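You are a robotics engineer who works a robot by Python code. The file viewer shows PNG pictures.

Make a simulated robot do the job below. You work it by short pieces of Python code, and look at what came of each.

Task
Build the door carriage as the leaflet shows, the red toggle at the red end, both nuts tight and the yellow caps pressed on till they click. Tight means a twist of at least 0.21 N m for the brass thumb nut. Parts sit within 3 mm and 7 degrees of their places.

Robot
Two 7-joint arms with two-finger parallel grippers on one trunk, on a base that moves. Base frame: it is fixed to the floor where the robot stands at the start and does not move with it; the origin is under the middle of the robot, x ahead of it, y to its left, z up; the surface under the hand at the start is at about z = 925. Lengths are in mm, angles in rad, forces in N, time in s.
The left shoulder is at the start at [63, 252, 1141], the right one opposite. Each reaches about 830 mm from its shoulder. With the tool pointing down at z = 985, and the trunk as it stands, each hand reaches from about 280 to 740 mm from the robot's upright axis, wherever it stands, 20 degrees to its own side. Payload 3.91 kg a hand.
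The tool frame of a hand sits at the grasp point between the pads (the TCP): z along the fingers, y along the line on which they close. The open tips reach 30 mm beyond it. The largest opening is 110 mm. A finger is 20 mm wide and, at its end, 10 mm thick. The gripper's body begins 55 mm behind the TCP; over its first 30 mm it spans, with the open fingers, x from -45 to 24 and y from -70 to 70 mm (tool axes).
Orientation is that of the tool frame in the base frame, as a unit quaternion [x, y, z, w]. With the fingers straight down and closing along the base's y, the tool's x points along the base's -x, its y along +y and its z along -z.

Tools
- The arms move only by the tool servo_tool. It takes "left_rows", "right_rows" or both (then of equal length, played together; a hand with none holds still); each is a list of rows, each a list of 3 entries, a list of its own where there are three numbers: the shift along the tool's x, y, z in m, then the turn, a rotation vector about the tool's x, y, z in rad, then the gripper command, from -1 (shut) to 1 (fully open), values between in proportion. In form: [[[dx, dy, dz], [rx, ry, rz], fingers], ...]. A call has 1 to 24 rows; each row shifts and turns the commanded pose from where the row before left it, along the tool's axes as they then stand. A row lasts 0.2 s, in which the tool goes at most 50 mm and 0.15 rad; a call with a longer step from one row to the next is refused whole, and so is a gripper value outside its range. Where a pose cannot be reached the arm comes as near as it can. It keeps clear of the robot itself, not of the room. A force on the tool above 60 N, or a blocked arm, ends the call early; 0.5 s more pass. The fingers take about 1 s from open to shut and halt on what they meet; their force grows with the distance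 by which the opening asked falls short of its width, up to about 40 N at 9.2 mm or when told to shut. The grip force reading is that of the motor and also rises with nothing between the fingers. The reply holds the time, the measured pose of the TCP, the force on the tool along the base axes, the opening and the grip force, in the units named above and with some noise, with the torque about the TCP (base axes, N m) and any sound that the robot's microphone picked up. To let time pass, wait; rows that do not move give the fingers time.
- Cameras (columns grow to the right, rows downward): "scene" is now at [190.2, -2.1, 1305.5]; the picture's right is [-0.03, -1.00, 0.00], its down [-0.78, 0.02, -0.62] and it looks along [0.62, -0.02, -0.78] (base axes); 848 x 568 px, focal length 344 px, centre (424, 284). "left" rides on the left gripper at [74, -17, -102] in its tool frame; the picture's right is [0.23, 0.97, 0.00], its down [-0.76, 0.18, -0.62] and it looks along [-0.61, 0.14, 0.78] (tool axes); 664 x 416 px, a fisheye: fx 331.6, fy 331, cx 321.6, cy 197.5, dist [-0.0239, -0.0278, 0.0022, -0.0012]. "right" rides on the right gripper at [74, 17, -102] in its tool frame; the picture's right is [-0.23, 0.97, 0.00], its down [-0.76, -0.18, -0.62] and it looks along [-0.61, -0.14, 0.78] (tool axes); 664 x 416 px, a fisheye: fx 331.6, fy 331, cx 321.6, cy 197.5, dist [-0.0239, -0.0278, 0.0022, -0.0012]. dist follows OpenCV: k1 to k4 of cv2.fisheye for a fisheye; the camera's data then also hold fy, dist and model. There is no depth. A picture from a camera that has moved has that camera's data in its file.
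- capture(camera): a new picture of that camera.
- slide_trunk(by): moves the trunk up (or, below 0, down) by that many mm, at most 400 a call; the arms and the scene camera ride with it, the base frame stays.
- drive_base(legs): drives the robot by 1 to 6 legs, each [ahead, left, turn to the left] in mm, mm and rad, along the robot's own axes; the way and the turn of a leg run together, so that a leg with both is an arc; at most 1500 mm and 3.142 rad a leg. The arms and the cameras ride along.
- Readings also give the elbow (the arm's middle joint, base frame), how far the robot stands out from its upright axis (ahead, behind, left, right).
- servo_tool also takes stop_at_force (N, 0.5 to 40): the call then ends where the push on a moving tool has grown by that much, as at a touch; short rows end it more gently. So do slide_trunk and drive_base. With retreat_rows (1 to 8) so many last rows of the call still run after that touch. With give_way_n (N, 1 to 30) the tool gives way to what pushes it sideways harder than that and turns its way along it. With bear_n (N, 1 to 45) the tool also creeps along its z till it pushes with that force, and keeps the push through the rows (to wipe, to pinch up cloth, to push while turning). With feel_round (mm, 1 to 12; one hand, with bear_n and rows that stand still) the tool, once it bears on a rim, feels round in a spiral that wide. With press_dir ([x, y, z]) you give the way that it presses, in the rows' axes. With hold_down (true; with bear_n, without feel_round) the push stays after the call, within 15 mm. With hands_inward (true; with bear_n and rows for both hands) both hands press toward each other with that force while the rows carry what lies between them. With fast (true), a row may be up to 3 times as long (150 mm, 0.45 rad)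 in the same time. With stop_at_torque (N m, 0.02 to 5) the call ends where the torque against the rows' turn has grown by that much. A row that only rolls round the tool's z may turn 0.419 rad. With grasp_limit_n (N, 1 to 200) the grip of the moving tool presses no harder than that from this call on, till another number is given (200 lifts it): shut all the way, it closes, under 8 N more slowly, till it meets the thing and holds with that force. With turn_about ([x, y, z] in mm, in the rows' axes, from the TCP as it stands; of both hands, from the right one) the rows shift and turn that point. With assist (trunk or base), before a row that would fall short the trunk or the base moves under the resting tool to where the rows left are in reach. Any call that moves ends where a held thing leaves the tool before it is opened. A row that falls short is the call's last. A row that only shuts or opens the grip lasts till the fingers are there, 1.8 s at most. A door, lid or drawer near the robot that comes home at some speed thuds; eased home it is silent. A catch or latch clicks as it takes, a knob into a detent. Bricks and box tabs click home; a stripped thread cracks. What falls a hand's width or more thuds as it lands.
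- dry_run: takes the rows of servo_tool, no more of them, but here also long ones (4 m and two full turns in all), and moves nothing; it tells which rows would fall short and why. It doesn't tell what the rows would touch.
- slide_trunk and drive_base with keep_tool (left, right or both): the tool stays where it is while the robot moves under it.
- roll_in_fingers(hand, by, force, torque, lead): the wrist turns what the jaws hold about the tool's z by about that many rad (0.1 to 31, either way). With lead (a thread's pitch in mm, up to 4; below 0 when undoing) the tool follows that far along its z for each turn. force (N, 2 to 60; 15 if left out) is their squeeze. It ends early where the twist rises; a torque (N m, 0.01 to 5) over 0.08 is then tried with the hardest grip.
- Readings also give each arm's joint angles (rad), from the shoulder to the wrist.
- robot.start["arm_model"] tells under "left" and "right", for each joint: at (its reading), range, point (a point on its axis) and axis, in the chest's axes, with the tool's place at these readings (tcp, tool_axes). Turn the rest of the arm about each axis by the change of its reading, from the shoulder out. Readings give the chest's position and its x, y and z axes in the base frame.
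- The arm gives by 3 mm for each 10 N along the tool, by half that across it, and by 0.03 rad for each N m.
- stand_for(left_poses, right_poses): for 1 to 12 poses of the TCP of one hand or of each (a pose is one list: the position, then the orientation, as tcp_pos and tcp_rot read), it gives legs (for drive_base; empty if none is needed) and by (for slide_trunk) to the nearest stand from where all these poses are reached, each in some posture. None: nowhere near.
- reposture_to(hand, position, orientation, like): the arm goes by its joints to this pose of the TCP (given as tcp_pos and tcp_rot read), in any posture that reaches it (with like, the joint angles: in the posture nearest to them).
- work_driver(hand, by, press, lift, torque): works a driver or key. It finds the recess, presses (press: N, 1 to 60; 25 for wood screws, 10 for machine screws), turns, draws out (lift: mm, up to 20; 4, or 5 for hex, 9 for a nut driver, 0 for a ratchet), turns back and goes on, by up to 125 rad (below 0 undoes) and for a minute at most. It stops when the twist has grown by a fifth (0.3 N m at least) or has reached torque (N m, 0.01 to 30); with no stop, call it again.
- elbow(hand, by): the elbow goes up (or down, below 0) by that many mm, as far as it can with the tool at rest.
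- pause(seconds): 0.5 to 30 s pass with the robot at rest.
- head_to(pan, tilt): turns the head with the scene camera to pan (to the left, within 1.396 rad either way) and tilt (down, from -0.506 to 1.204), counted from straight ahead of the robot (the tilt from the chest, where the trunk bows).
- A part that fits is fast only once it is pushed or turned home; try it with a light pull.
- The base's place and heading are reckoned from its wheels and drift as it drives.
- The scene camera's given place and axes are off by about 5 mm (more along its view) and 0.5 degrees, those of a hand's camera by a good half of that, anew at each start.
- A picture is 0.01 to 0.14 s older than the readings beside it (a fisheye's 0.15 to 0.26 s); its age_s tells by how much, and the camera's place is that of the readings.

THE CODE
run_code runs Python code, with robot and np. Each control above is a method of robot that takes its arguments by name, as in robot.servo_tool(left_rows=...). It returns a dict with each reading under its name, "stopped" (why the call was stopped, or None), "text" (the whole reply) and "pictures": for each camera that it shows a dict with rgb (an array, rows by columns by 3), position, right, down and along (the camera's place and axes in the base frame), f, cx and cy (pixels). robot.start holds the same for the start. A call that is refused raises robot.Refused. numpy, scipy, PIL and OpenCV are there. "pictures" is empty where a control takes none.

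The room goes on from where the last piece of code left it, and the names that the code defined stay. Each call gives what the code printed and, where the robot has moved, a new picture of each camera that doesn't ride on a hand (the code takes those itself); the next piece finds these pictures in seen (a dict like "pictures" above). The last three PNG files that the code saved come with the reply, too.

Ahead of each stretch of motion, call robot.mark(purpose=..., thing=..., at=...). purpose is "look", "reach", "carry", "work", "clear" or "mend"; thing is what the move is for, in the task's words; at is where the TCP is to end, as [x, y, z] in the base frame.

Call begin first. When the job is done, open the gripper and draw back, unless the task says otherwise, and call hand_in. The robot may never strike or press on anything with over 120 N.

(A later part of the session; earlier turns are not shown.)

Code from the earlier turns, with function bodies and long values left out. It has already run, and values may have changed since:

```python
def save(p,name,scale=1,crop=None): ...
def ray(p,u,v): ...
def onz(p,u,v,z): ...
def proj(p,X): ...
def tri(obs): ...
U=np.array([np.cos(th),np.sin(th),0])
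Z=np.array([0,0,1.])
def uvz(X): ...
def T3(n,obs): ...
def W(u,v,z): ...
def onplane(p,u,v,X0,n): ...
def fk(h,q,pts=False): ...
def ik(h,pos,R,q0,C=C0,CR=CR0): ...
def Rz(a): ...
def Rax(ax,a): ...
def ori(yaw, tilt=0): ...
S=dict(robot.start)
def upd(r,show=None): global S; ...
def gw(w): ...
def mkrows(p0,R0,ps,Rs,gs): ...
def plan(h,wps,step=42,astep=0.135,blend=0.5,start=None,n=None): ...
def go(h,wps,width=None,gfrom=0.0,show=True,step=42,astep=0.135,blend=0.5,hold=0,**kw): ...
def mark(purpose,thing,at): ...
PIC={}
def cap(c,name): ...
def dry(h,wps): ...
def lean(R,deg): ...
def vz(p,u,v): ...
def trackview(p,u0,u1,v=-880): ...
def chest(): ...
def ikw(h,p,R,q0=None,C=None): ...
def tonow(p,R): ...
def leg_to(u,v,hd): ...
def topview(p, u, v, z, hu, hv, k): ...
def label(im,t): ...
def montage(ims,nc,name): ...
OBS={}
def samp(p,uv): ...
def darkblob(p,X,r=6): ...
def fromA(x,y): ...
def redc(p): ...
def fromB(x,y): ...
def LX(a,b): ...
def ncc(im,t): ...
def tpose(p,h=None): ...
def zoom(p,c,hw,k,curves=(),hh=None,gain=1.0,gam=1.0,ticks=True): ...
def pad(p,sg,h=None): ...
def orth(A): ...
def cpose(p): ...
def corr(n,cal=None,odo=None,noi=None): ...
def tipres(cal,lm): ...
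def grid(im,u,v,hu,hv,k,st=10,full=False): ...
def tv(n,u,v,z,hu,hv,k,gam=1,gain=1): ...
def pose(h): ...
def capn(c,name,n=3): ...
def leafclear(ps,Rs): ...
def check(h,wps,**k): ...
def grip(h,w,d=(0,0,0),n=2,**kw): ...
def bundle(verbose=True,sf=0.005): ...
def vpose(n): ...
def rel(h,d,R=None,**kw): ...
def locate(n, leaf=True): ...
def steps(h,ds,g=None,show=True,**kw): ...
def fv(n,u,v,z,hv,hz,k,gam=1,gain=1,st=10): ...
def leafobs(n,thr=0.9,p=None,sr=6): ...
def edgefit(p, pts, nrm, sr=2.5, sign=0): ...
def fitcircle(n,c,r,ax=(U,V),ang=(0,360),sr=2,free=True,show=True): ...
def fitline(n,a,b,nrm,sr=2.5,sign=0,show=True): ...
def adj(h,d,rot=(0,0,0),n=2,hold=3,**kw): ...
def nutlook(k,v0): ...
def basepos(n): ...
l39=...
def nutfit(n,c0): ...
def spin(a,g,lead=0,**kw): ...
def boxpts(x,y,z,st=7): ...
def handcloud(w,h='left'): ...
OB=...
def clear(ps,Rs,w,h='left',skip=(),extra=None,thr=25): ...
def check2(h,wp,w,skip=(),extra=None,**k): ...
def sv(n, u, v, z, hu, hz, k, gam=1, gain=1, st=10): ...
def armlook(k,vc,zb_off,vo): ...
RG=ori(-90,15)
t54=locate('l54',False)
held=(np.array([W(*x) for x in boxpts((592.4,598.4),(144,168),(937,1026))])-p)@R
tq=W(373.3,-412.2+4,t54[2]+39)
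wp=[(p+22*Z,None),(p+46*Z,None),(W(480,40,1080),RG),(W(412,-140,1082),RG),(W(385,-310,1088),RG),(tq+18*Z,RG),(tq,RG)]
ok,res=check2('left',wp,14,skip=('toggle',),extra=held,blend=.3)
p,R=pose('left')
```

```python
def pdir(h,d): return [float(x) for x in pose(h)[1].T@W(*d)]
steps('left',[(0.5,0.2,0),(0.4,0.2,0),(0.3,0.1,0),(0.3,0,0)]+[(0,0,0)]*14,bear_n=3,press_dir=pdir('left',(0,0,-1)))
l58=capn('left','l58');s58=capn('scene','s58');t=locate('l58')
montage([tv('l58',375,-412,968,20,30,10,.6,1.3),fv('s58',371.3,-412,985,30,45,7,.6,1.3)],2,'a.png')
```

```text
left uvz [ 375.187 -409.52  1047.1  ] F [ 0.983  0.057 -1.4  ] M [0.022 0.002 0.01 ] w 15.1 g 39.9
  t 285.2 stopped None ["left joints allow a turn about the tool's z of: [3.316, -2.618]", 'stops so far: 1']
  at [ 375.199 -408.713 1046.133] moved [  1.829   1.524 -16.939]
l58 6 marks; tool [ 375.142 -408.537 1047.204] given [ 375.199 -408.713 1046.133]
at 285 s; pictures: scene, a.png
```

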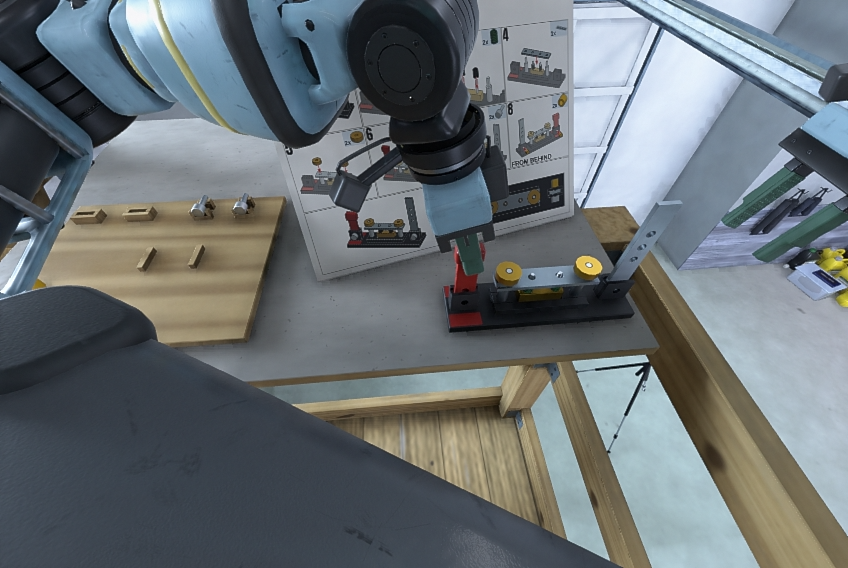

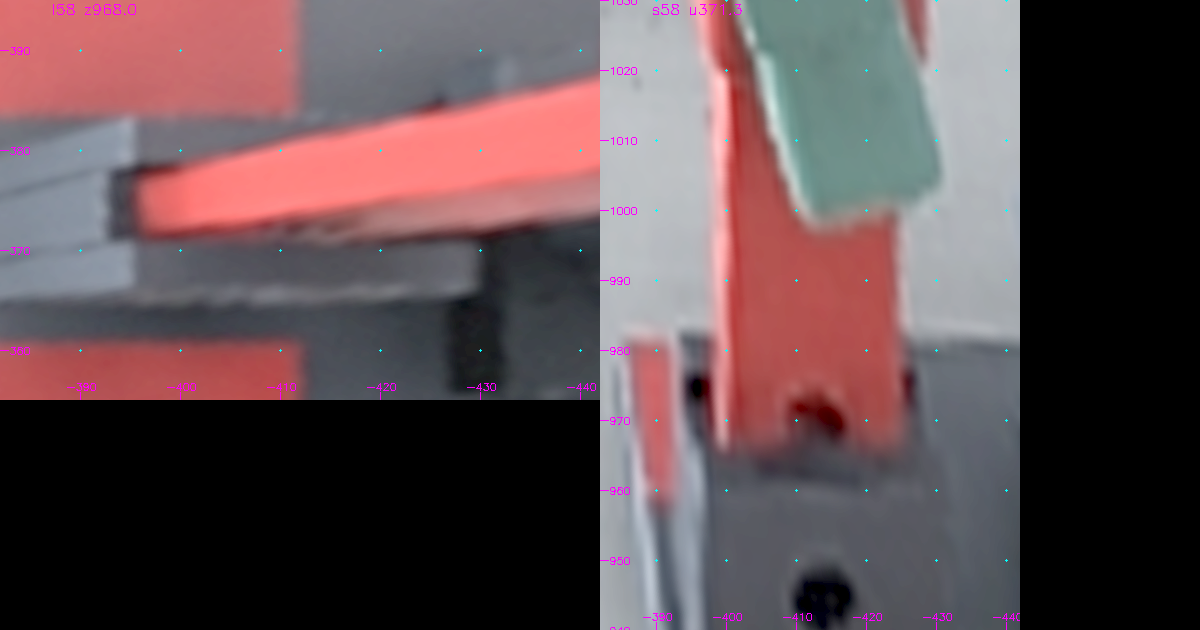

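```python
steps('left',[(0,0,-4)]*3+[(0,0,-2)]*5,stop_at_force=5)
l59=capn('left','l59');s59=capn('scene','s59');t=locate('l59')
for lm,c in(('nA',None),):
    OBS['l39','nA']=(*proj(corr('l39'),W(550.3,83.3,949.5))[0],0.3)
locate('l39',False)
montage([fv(n,u_,-23,950,25,20,9,.8) for u_ in(574,577.5) for n in('l39','l40','l14')]+[sv('l48',590,-7.5,950,25,20,9,.8),sv('l14',590,-7.5,950,25,20,9,.8),sv('l39',590,-7.5,950,25,20,9,.8)],3,'a.png')
save(l39,'l.png',7,(0,55,160,175))
```

```text
left uvz [ 375.504 -408.678 1031.4  ] F [ 0.258  0.117 -0.3  ] M [ 0.006 -0.013 -0.02 ] w 15.1 g 40.2
  t 287.2 stopped stopped in row 8 (left hand): the force on the tool changed by as much as was asked; the commanded pose now lies on the row's line, as far along as the tool got ["left joints allow a turn about the tool's z of: [3.316, -2.618]", 'stops so far: 1', "stopped in row 8 (left hand): the force on the tool changed by as much as was asked; the commanded pose now lies on the row's line, as far along as the tool got"]
  at [ 374.597 -408.263 1029.964] moved [ -0.602   0.45  -16.169]
l59 4 marks; tool [ 374.347 -408.387 1030.394] given [ 374.597 -408.263 1029.964]
l39 1 marks; tool [542.13   83.3   976.674] given [543.646  82.394 977.39 ]
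at 287 s; pictures: scene, a.png, l.png
```

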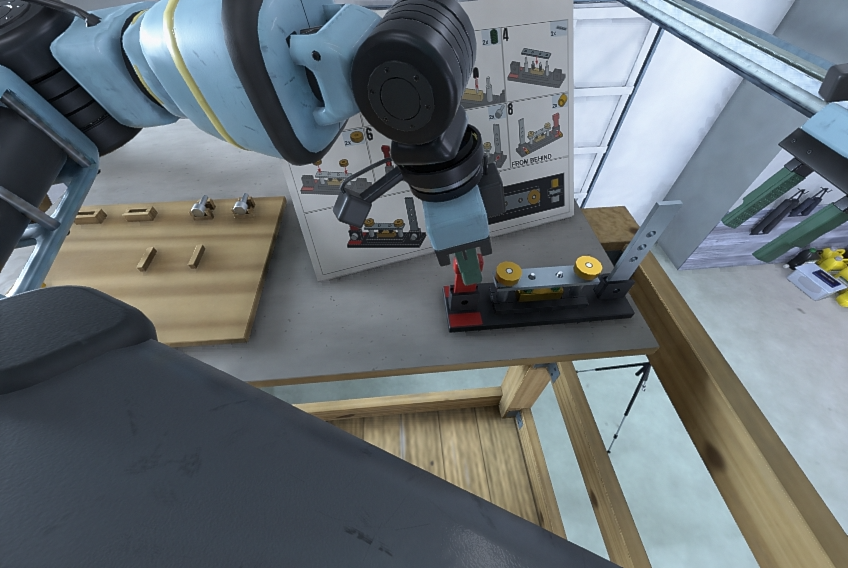

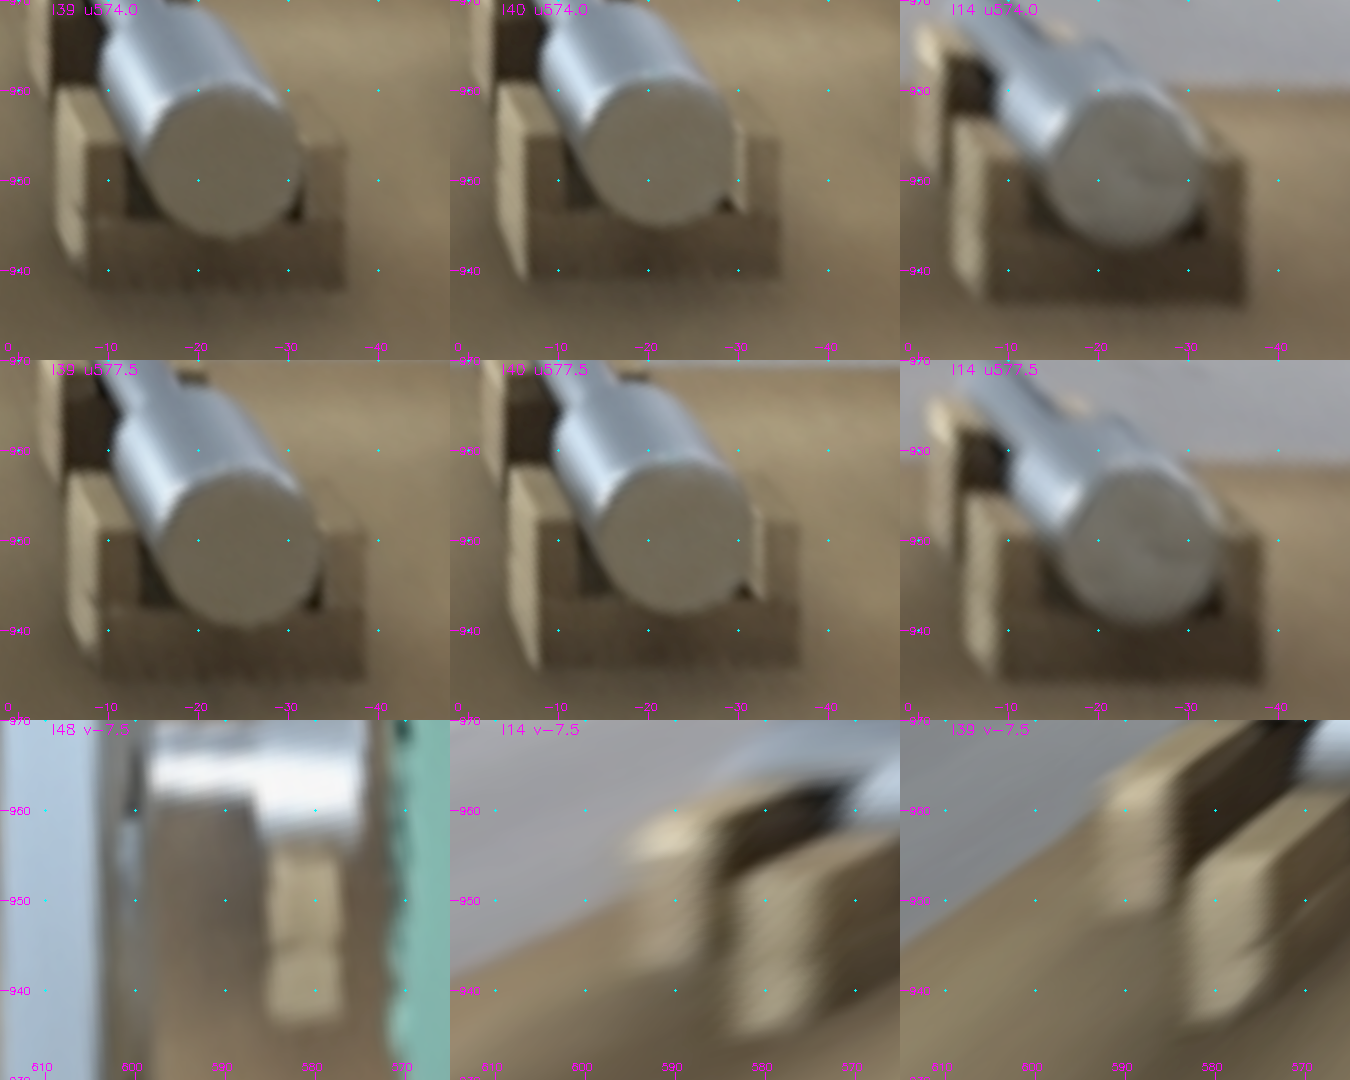

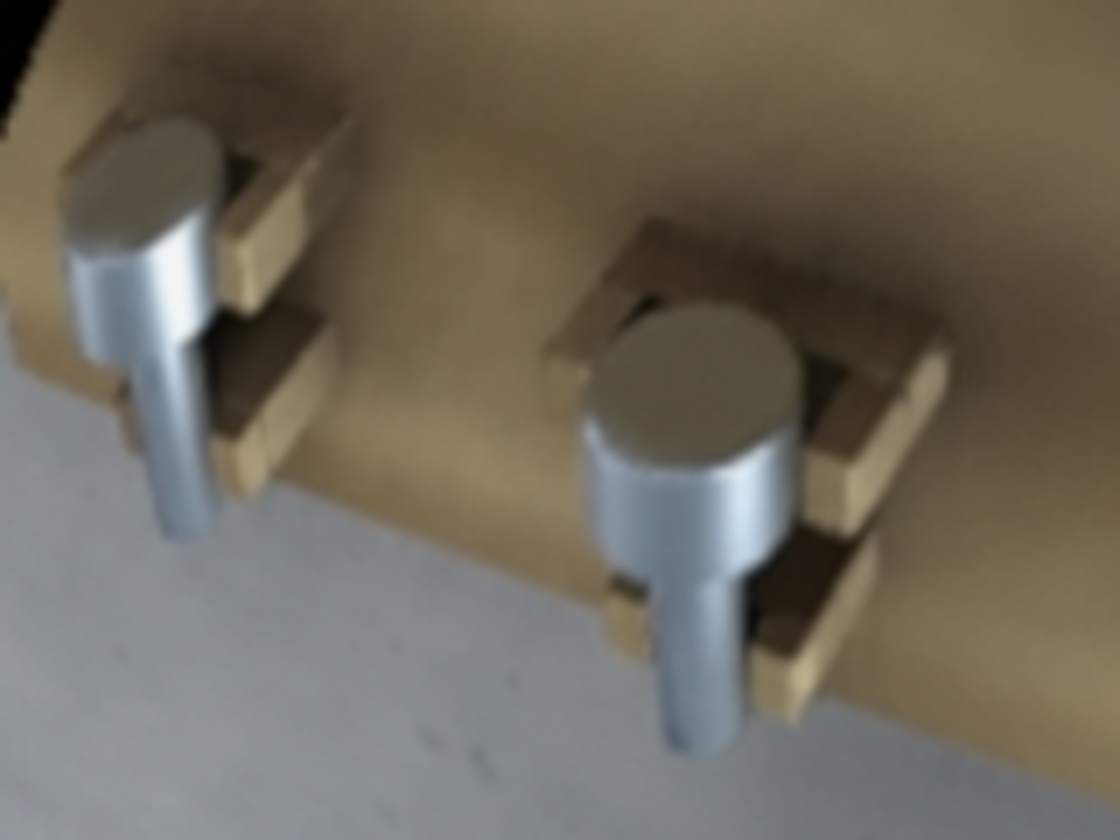

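```python
mark('clear','red toggle',pose('left')[0])
grip('left',34,n=2)
OB['toggle']=((366.5,382),(-428,-397),(937,1027));OB['pins']=((574,616),(-102,-8),(937,962))
p,R=pose('left')
RQ=ori(0,23)
def pintcp(v,dz=0): return W(576,v,952.6+dz)-RQ@[0.5,0,30]
tp=pintcp(-22.5,5)
hq=lambda v,u:pintcp(v)+W(u-586,0,-0.8)
for v_ in(-608.3,-412.4):
    for u_ in(325,366): print(ikw('left',hq(v_,u_),RQ),dry('left',[(W(400,-300,1060),ori(-30,20)),(hq(v_,u_),RQ)])[:120])
    clear([hq(v_,366)],[RQ],18)
wp=[(p+W(0,14,38),None),(W(385,-300,1066),ori(-65,17)),(W(440,-110,1045),ori(-25,15)),(tp+W(-25,0,35),RQ),(tp,RQ)]
ok,res=check2('left',wp,34,step=46,skip=('pins',))
```

```text
left uvz [ 375.469 -408.772 1031.3  ] F [ 0.094 -0.035 -0.4  ] M [-0.027  0.042  0.   ] w 33.9 g 0.0
  t 287.9 stopped None ["left joints allow a turn about the tool's z of: [3.316, -2.618]", 'stops so far: 1']
(array([ 2.177, -0.219, -1.684,  1.383,  1.391, -1.657,  2.091]), np.float64(0.0), array([ 355., -328., 1185.]), array([ 230., -608., 1154.])) every row is in reach
(array([ 2.163, -0.17 , -1.685,  1.33 ,  1.363, -1.635,  1.992]), np.float64(0.0), array([ 367., -316., 1181.]), array([ 271., -608., 1154.])) every row is in reach
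  clearances {'finger-clevR': (0.3, 0.0), 'finger-arm': (6.3, 0.0), 'body-arm': (7.3, 0.0), 'finger-stack': (10.8, 0.0), 'finger-base': (12.1, 0.0), 'finger-table': (22.1, 0.0)}
(array([ 2.171,  0.273, -1.644,  2.211,  1.395, -1.766,  2.419]), np.float64(0.0), array([ 442., -190., 1185.]), array([ 230., -412., 1154.])) every row is in reach
(array([ 2.137,  0.361, -1.627,  2.157,  1.339, -1.765,  2.274]), np.float64(0.0), array([ 451., -163., 1174.]), array([ 271., -412., 1154.])) every row is in reach
  clearances {'finger-clevL': (0.0, 0.0), 'finger-toggle': (0.8, 0.0), 'finger-stack': (11.0, 0.0), 'finger-base': (12.1, 0.0), 'body-toggle': (19.9, 0.0), 'finger-table': (22.1, 0.0)}
  clearances {'finger-toggle': (7.6, 1.4), 'finger-tray': (16.9, 16.0), 'finger-stack': (21.8, 0.0)}
  16 rows every row is in reach
at 288 s; pictures: scene
```

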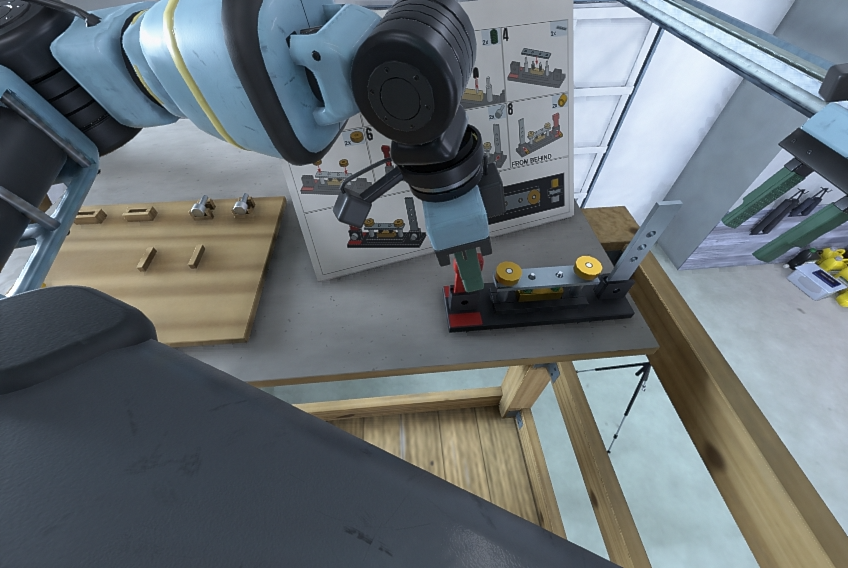

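```python
def pintcp(v,dz=0): return W(576,v,952.6+dz)-RQ@[-0.7,0,30]
tp=pintcp(-22.5,7);wp[-2:]=[(tp+W(-25,0,35),RQ),(tp,RQ)]
mark('reach','first pin',pintcp(-22.5))
go('left',wp,step=46,width=30,gfrom=.3);upd(robot.pause(seconds=0.5))
l60=capn('left','l60');s60=capn('scene','s60');t=locate('l60',False);save(l60,'l.png',4,(190,30,440,260));print(uvz(tp))
montage([fv('l60',574,-23,955,25,20,12,.8),fv('l60',576,-23,955,25,20,12,.8),tv('l60',595,-23,953.3,30,25,9),fv('s60',371.3,-412,985,30,50,5.4,.6,1.3)],2,'a.png')
```

```text
left uvz [563.925 -21.644 988.3  ] F [-0.095 -0.819  0.   ] M [0. 0. 0.] w 29.9 g 0.1
  t 291.6 stopped None ["left joints allow a turn about the tool's z of: [3.84, -1.92]", 'stops so far: 1']
  rows 16 err [-1.815  0.383 -0.916] [-0.138 -0.119  0.206]
l60 0 marks; tool [561.395 -22.427 986.256] given [561.395 -22.427 986.256]
[563.634 -22.5   986.942]
at 292 s; pictures: scene, l.png, a.png
```

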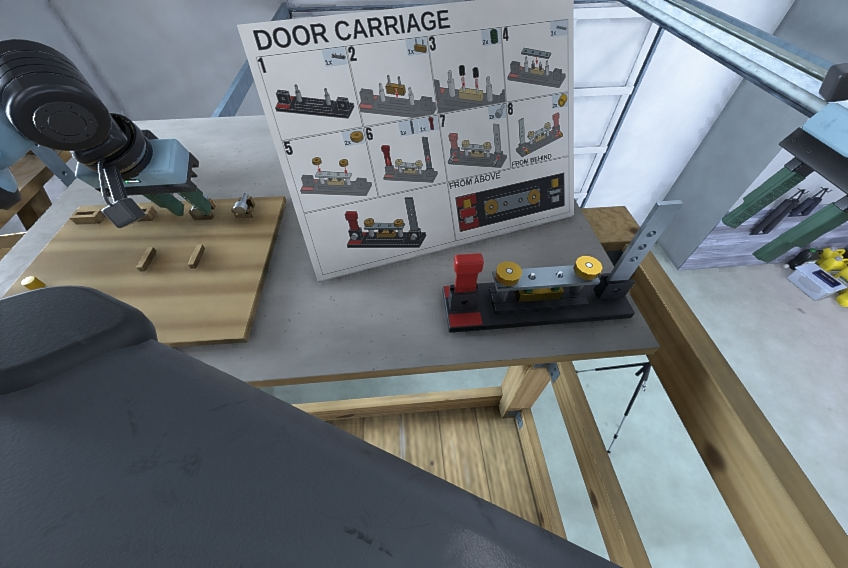

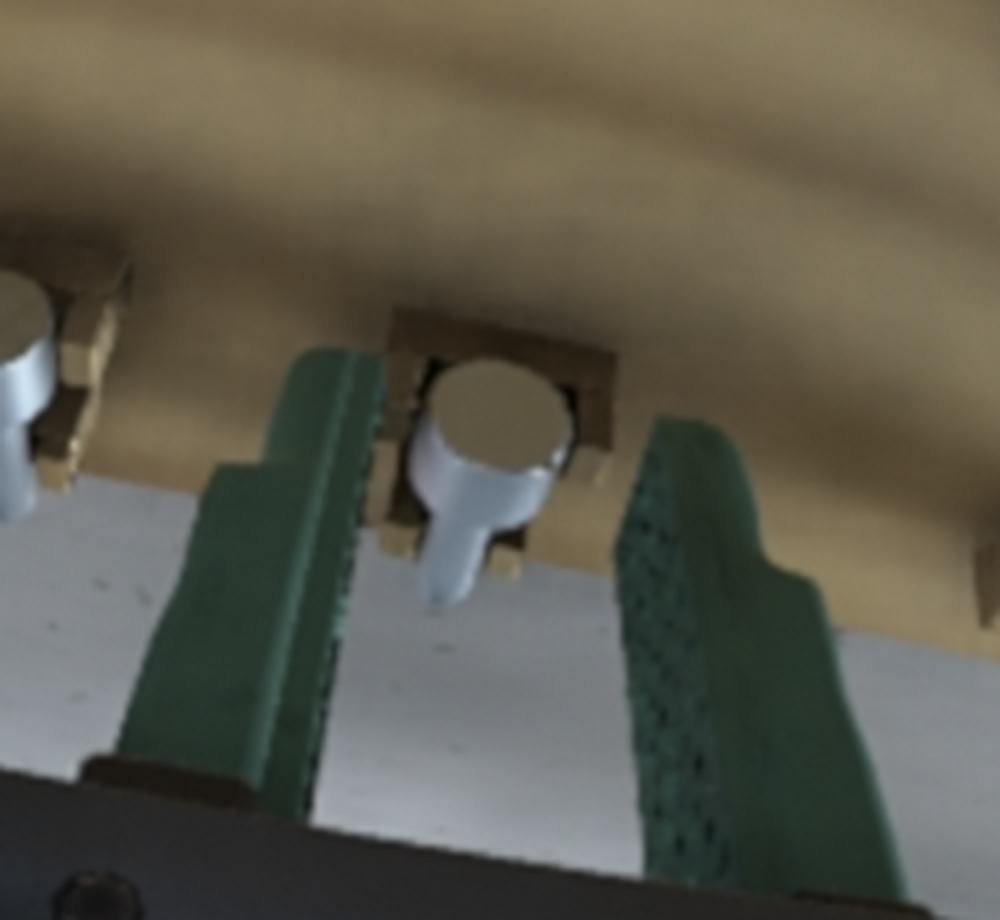

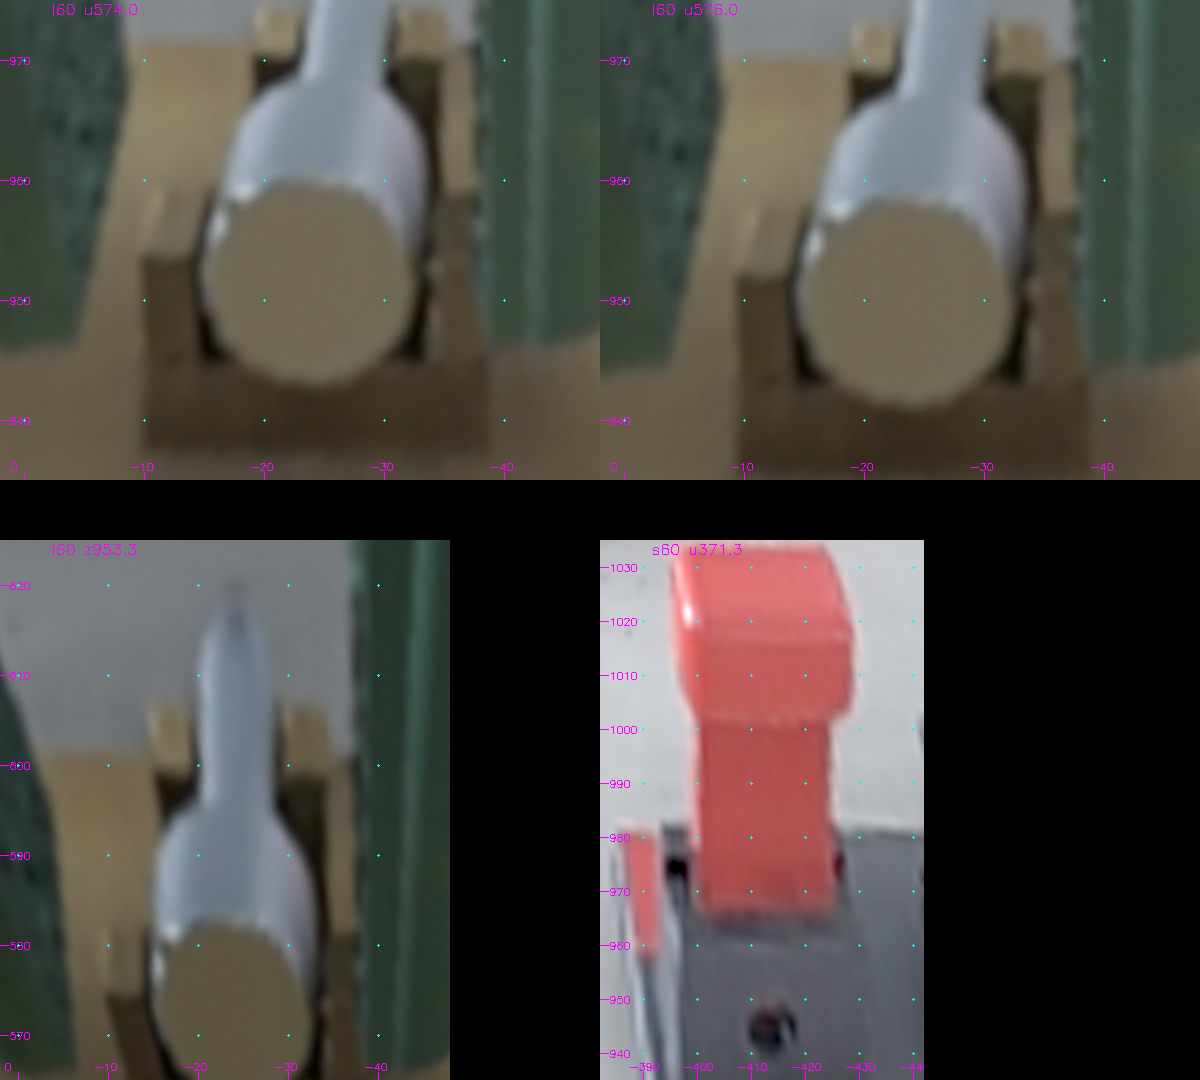

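```python
steps('left',[(1.3,-1.3,-1.5),(0,0,-1.5)]+[(0,0,-1.2)]*7,g=gw(23),stop_at_force=3)
l61=capn('left','l61');t61=locate('l61',False)
grip('left',0,(0,0,0.3),n=2,grasp_limit_n=9)
l62=capn('left','l62')
montage([zoom(PIC[n],(315,145),55,5) for n in('l61','l62')],2,'a.png')
```

```text
left uvz [564.894 -23.611 981.5  ] F [-1.018 -0.151  0.   ] M [0.013 0.006 0.   ] w 22.9 g 0.1
  t 294.2 stopped stopped in row 8 (left hand): the force on the tool changed by as much as was asked; the commanded pose now lies on the row's line, as far along as the tool got ["left joints allow a turn about the tool's z of: [3.84, -1.92]", 'stops so far: 1', "stopped in row 8 (left hand): the force on the tool changed by as much as was asked; the commanded pose now lies on the row's line, as far along as the tool got"]
  at [565.649 -24.897 980.991] moved [ 4.254 -2.47  -5.266]
l61 0 marks; tool [565.649 -24.897 980.991] given [565.649 -24.897 980.991]
left uvz [564.987 -23.646 981.7  ] F [ 0.327 -0.55  -0.6  ] M [-0.011 -0.028 -0.04 ] w 17.3 g 10.1
  t 295.5 stopped None ["left joints allow a turn about the tool's z of: [3.84, -1.92]", 'stops so far: 1']
at 296 s; pictures: scene, a.png
```

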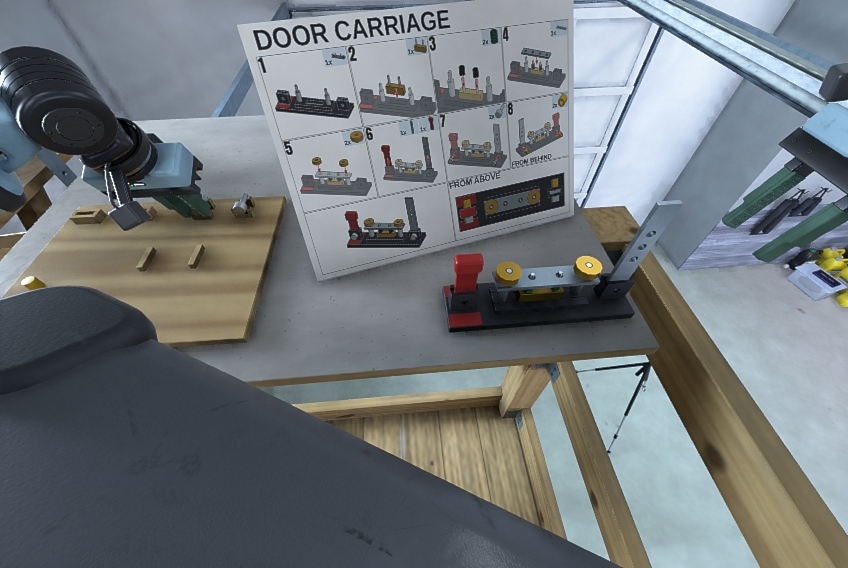

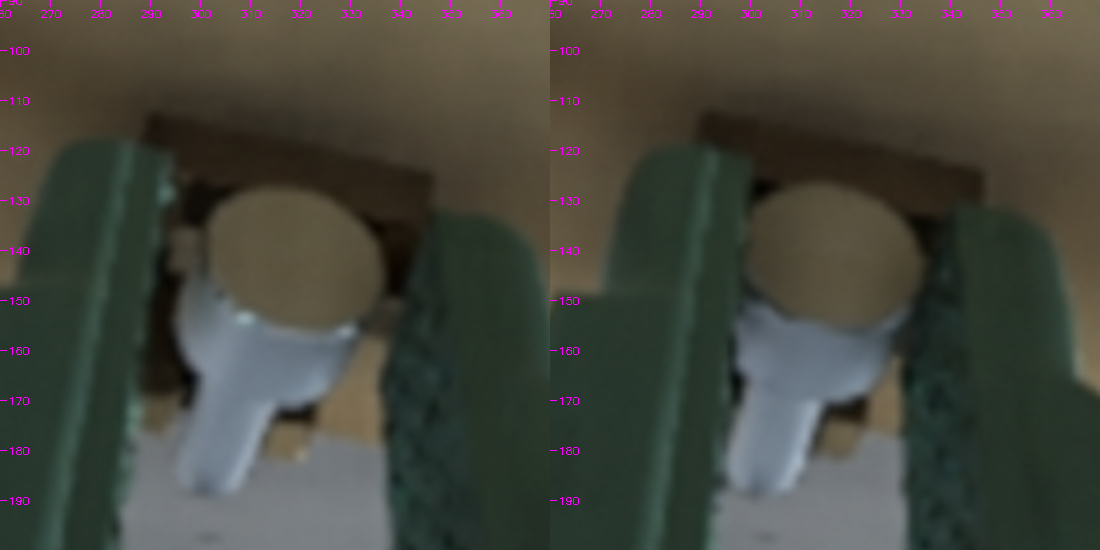

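```python
steps('left',[(-2,0.6,0),(-3,0.5,0),(-2,0,0)])
grip('left',21.5,n=1)
steps('left',[(0,0,-1)]*7,stop_at_force=3)
l63=capn('left','l63');t63=locate('l63',False)
montage([zoom(PIC[n],(315,145),55,5) for n in('l61','l63')]+[tv('l63',590,-23,953.3,30,25,9),fv('l63',567,-23,955,25,20,11,.8)],2,'a.png')
```

```text
left uvz [559.124 -23.042 982.   ] F [0.234 0.339 0.   ] M [ 0.035  0.008 -0.01 ] w 17.3 g 10.1
  t 296.4 stopped None ["left joints allow a turn about the tool's z of: [3.84, -1.92]", 'stops so far: 1']
  at [558.223 -23.394 981.457] moved [-7.526  1.544  0.257]
left uvz [559.124 -23.042 982.   ] F [-0.316  0.012  0.2  ] M [ 0.002 -0.022  0.   ] w 21.0 g 0.1
  t 297.0 stopped None ["left joints allow a turn about the tool's z of: [3.84, -1.92]", 'stops so far: 1']
left uvz [559.066 -22.913 977.6  ] F [-0.198  0.609 -0.7  ] M [-0.03   0.033  0.   ] w 21.0 g 0.0
  t 298.9 stopped stopped in row 7 (left hand): the force on the tool changed by as much as was asked; the commanded pose now lies on the row's line, as far along as the tool got ["left joints allow a turn about the tool's z of: [3.84, -1.92]", 'stops so far: 1', "stopped in row 7 (left hand): the force on the tool changed by as much as was asked; the commanded pose now lies on the row's line, as far along as the tool got"]
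  at [557.281 -24.063 977.323] moved [-0.939 -0.676 -4.132]
l63 0 marks; tool [557.281 -24.063 977.323] given [557.281 -24.063 977.323]
at 299 s; pictures: scene, a.png
```

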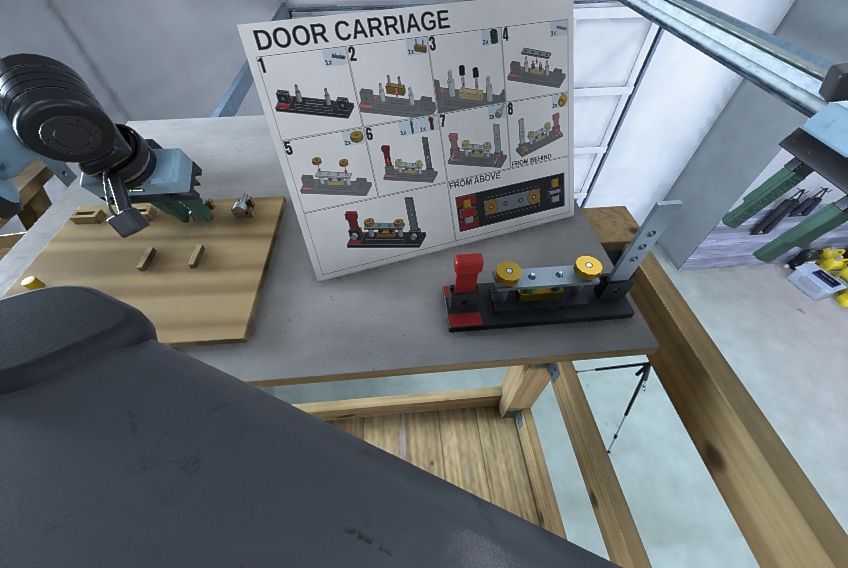

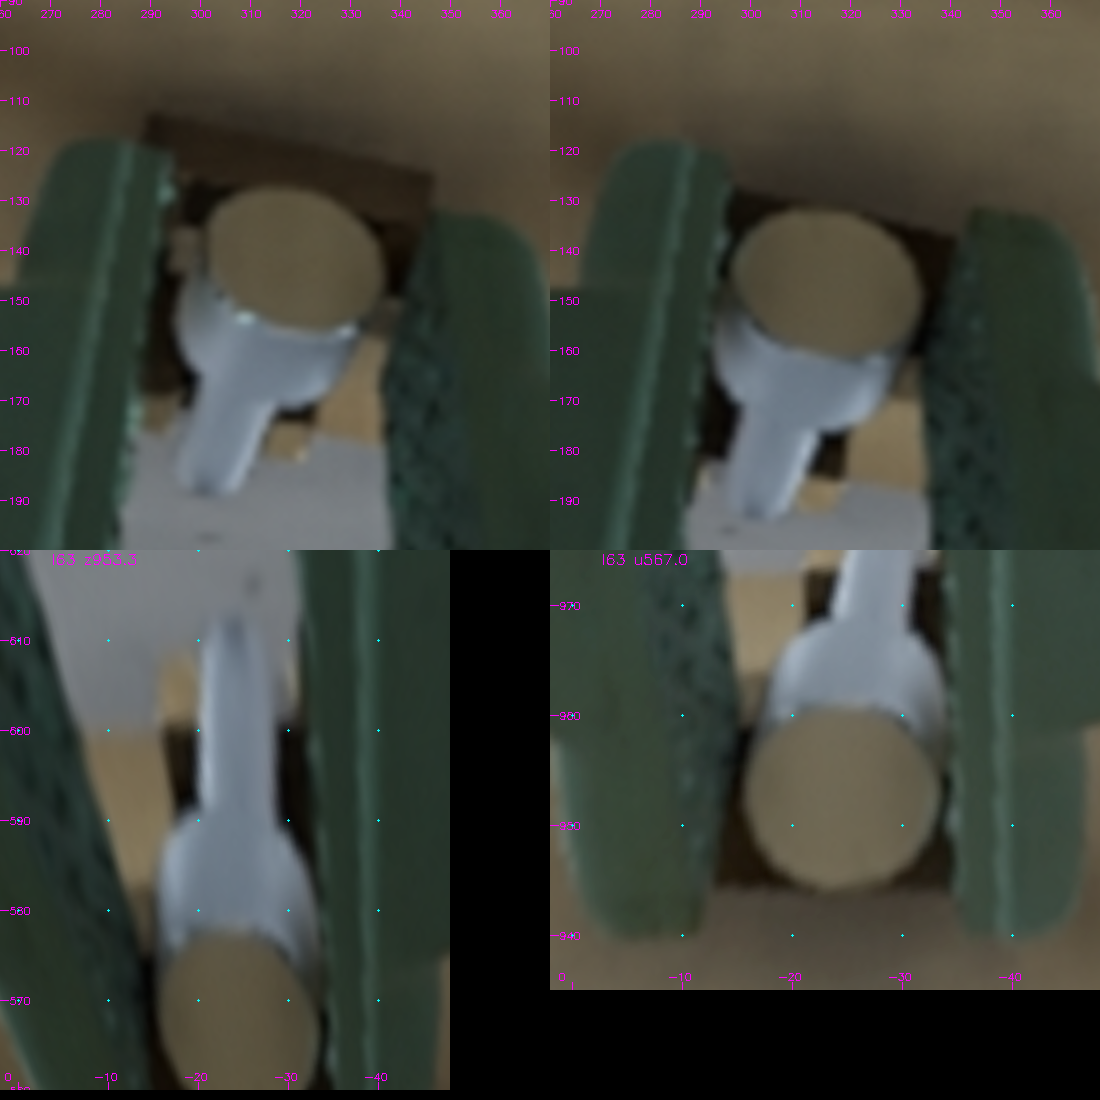

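```python
grip('left',0,n=3,grasp_limit_n=200)
l64=capn('left','l64');t64=locate('l64',False)
p,R=pose('left')
held=(np.array([W(*x) for x in boxpts((567,611),(-28.5,-20.5),(948.7,956.7),4)])-p)@R
tq=W(302,-608.3,977.5)
wp=[(p+W(-3,0,32),None),(W(470,-110,1020),RQ),(W(350,-280,1015),ori(-8,20)),(W(298,-400,1005),RQ),(W(296,-560,995),RQ),(tq,RQ)]
ok,res=check2('left',wp,18,skip=('pins',),extra=held,blend=.4)
if ok and 16<S['left_width']<19 and min(v[0] for k,v in res.items() if k[1]!='tray')>5:
    mark('carry','first pin',tq+40*U)
    go('left',wp,blend=.4);upd(robot.pause(seconds=0.5))
    l65=capn('left','l65');s65=capn('scene','s65');t=locate('l65');save(l65,'l.png',2)
    montage([zoom(PIC[n],(310,165),55,5,gam=.7) for n in('l64','l65')]+[fv('l65',366.3,-608,955,25,20,11,.6,1.3),fv('l65',t[0]+9.7,-608,955,25,20,11,.8)],2,'a.png')
```

```text
left uvz [559.031 -23.007 977.7  ] F [-0.456  0.492  0.3  ] M [ 0.021 -0.029  0.   ] w 16.5 g 40.0
  t 299.8 stopped None ["left joints allow a turn about the tool's z of: [3.84, -1.92]", 'stops so far: 1']
l64 0 marks; tool [557.271 -24.201 977.453] given [557.271 -24.201 977.453]
  clearances {'held-stack': (7.1, 17.3), 'held-toggle': (8.4, 12.5), 'finger-tray': (8.9, 0.0), 'held-leaflet': (9.1, 7.0), 'held-clevR': (10.4, 19.0), 'held-clevL': (10.7, 12.5), 'held-tray': (11.7, 0.0), 'held-base': (12.4, 19.0), 'held-arm': (16.4, 19.0), 'finger-table': (19.9, 0.0), 'held-table': (22.4, 19.0)}
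  19 rows left hand would fall short: row 7, 8, 9 (row 7: joint 4 at its end (1 is at the shoulder); short by 42.0 mm and 0.035 rad; another posture of the arm reaches the last pose; with assist the robot looks for a place from which the rows are in reach)
at 300 s; pictures: scene
```

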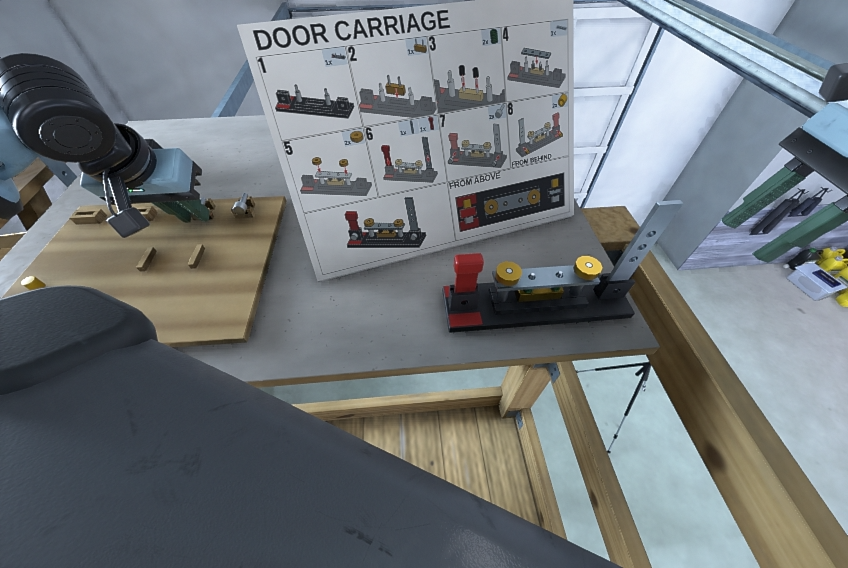

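```python
wp=[(p+W(-3,0,32),None),(W(425,-100,1025),ori(-3,2)),(W(345,-275,1020),ori(-6,0)),(W(290,-390,1008),ori(-3,14)),(W(288,-560,995),RQ),(tq,RQ)]
ok,res=check2('left',wp,18,skip=('pins',),extra=held,blend=.4)
if ok and min(v[0] for k,v in res.items() if k[1]!='tray')>7:
    mark('carry','first pin',tq+40*U)
    go('left',wp,blend=.4);upd(robot.pause(seconds=0.5))
    l65=capn('left','l65');s65=capn('scene','s65');t=locate('l65');save(l65,'l.png',2)
    montage([zoom(PIC[n],(310,165),55,5,gam=.7) for n in('l64','l65')]+[fv('l65',366.3,-608,955,25,20,11,.6,1.3),fv('l65',t[0]+9.7,-608,955,25,20,11,.8)],2,'a.png')
```

```text
clearances {'finger-tray': (8.9, 0.0), 'held-clevR': (10.4, 19.0), 'held-stack': (11.5, 17.6), 'held-tray': (11.7, 0.0), 'held-base': (12.4, 19.0), 'held-arm': (16.4, 19.0), 'finger-table': (19.9, 0.0), 'held-toggle': (22.2, 12.5), 'held-clevL': (22.2, 12.5), 'held-table': (22.4, 19.0)}
  19 rows every row is in reach
left uvz [ 300.658 -607.24   976.4  ] F [ 0.48  0.14 -0.2 ] M [-0.009  0.004  0.   ] w 16.5 g 39.6
  t 304.0 stopped None ["left joints allow a turn about the tool's z of: [1.571, -0.873]", 'stops so far: 1']
  rows 19 err [-1.46   1.517 -2.133] [0.268 0.243 0.015]
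l65 0 marks; tool [ 299.552 -606.808  975.239] given [ 299.552 -606.808  975.239]
at 305 s; pictures: scene, l.png, a.png
```

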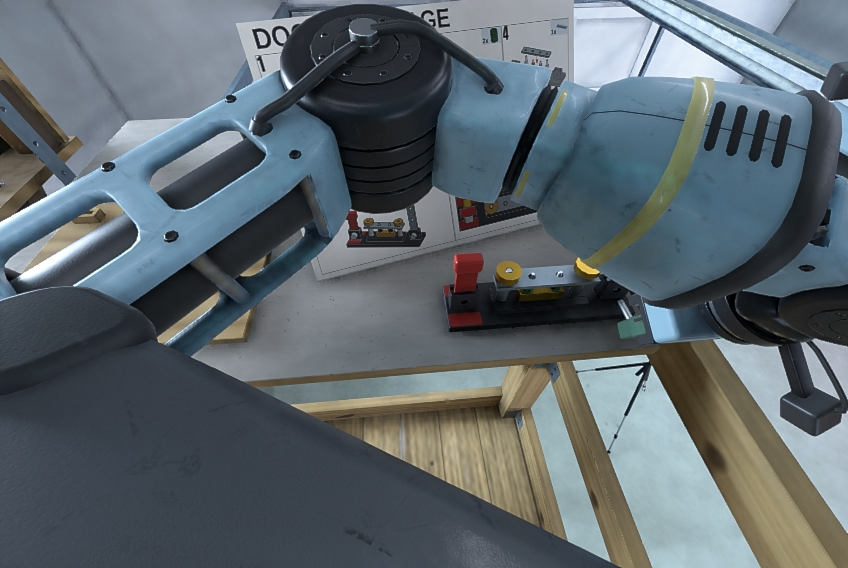

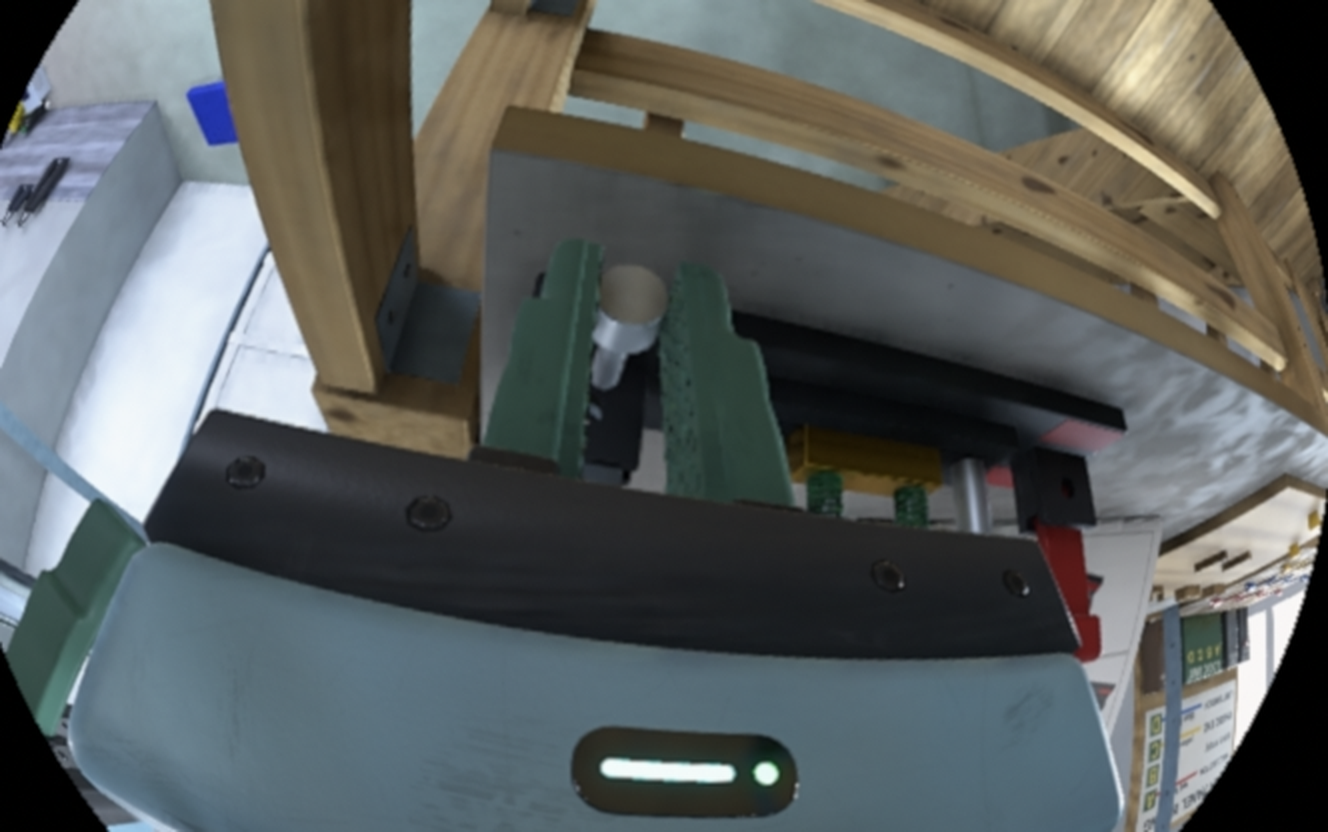

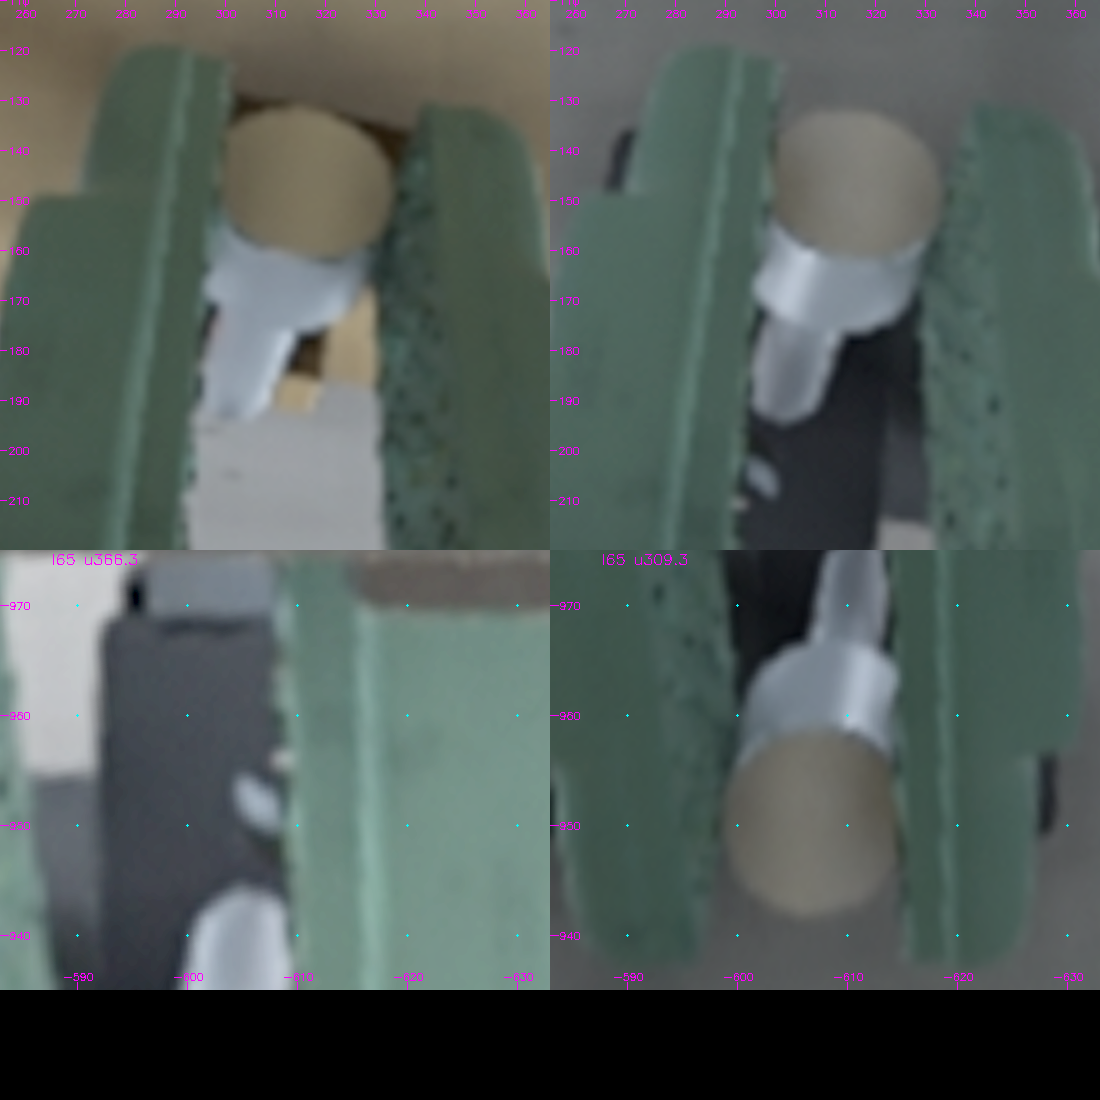

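```python
def pinlook(k,vh,uw,name='a.png'):
    t=uvz(cpose(PIC['l'+k])[0])
    for n in('l'+k,'s'+k):
        hw=4.1 if n[0]=='l' else 4/np.cos(np.arctan((vh+338)/353));v0=t[1] if n[0]=='l' else vh
        A,B=fitline(n,(t[0]+36,v0+hw,952.4),(t[0]+47,v0+hw,952.4),(0,1,0),sr=3.5,sign=-1,show=False);C,D=fitline(n,(t[0]+36,v0-hw,952.4),(t[0]+47,v0-hw,952.4),(0,1,0),sr=3.5,sign=1,show=False)
        print(n,'shaft v at z 952.4: %.2f %.2f width %.2f'%((A[1]+C[1])/2,(B[1]+D[1])/2,(A[1]+B[1]-C[1]-D[1])/2))
    montage([tv('l'+k,345,vh,952.4,35,25,8,.6,1.3),tv('s'+k,345,vh,952.4,35,25,8,.6,1.3),fv('l'+k,uw,vh,955,25,35,8,.5,1.4),fv('s'+k,uw,vh,955,25,35,8,.5,1.4)],4,name)
pinlook('65',-608.3,366.3)
montage([fv('l65',365.6,-412,955,25,25,10,.5,1.4),fv('s65',365.6,-412,955,25,25,10,.5,1.4),fv('l65',366.5,-510,955,40,25,6,.7,1.2),fv('s22',366.5,-510,955,40,25,6,.7,1.2)],2,'b.png')
```

```text
l65 shaft v at z 952.4: -607.58 -606.80 width 7.70
s65 shaft v at z 952.4: -605.89 -605.59 width 8.96
at 305 s; pictures: a.png, b.png
```

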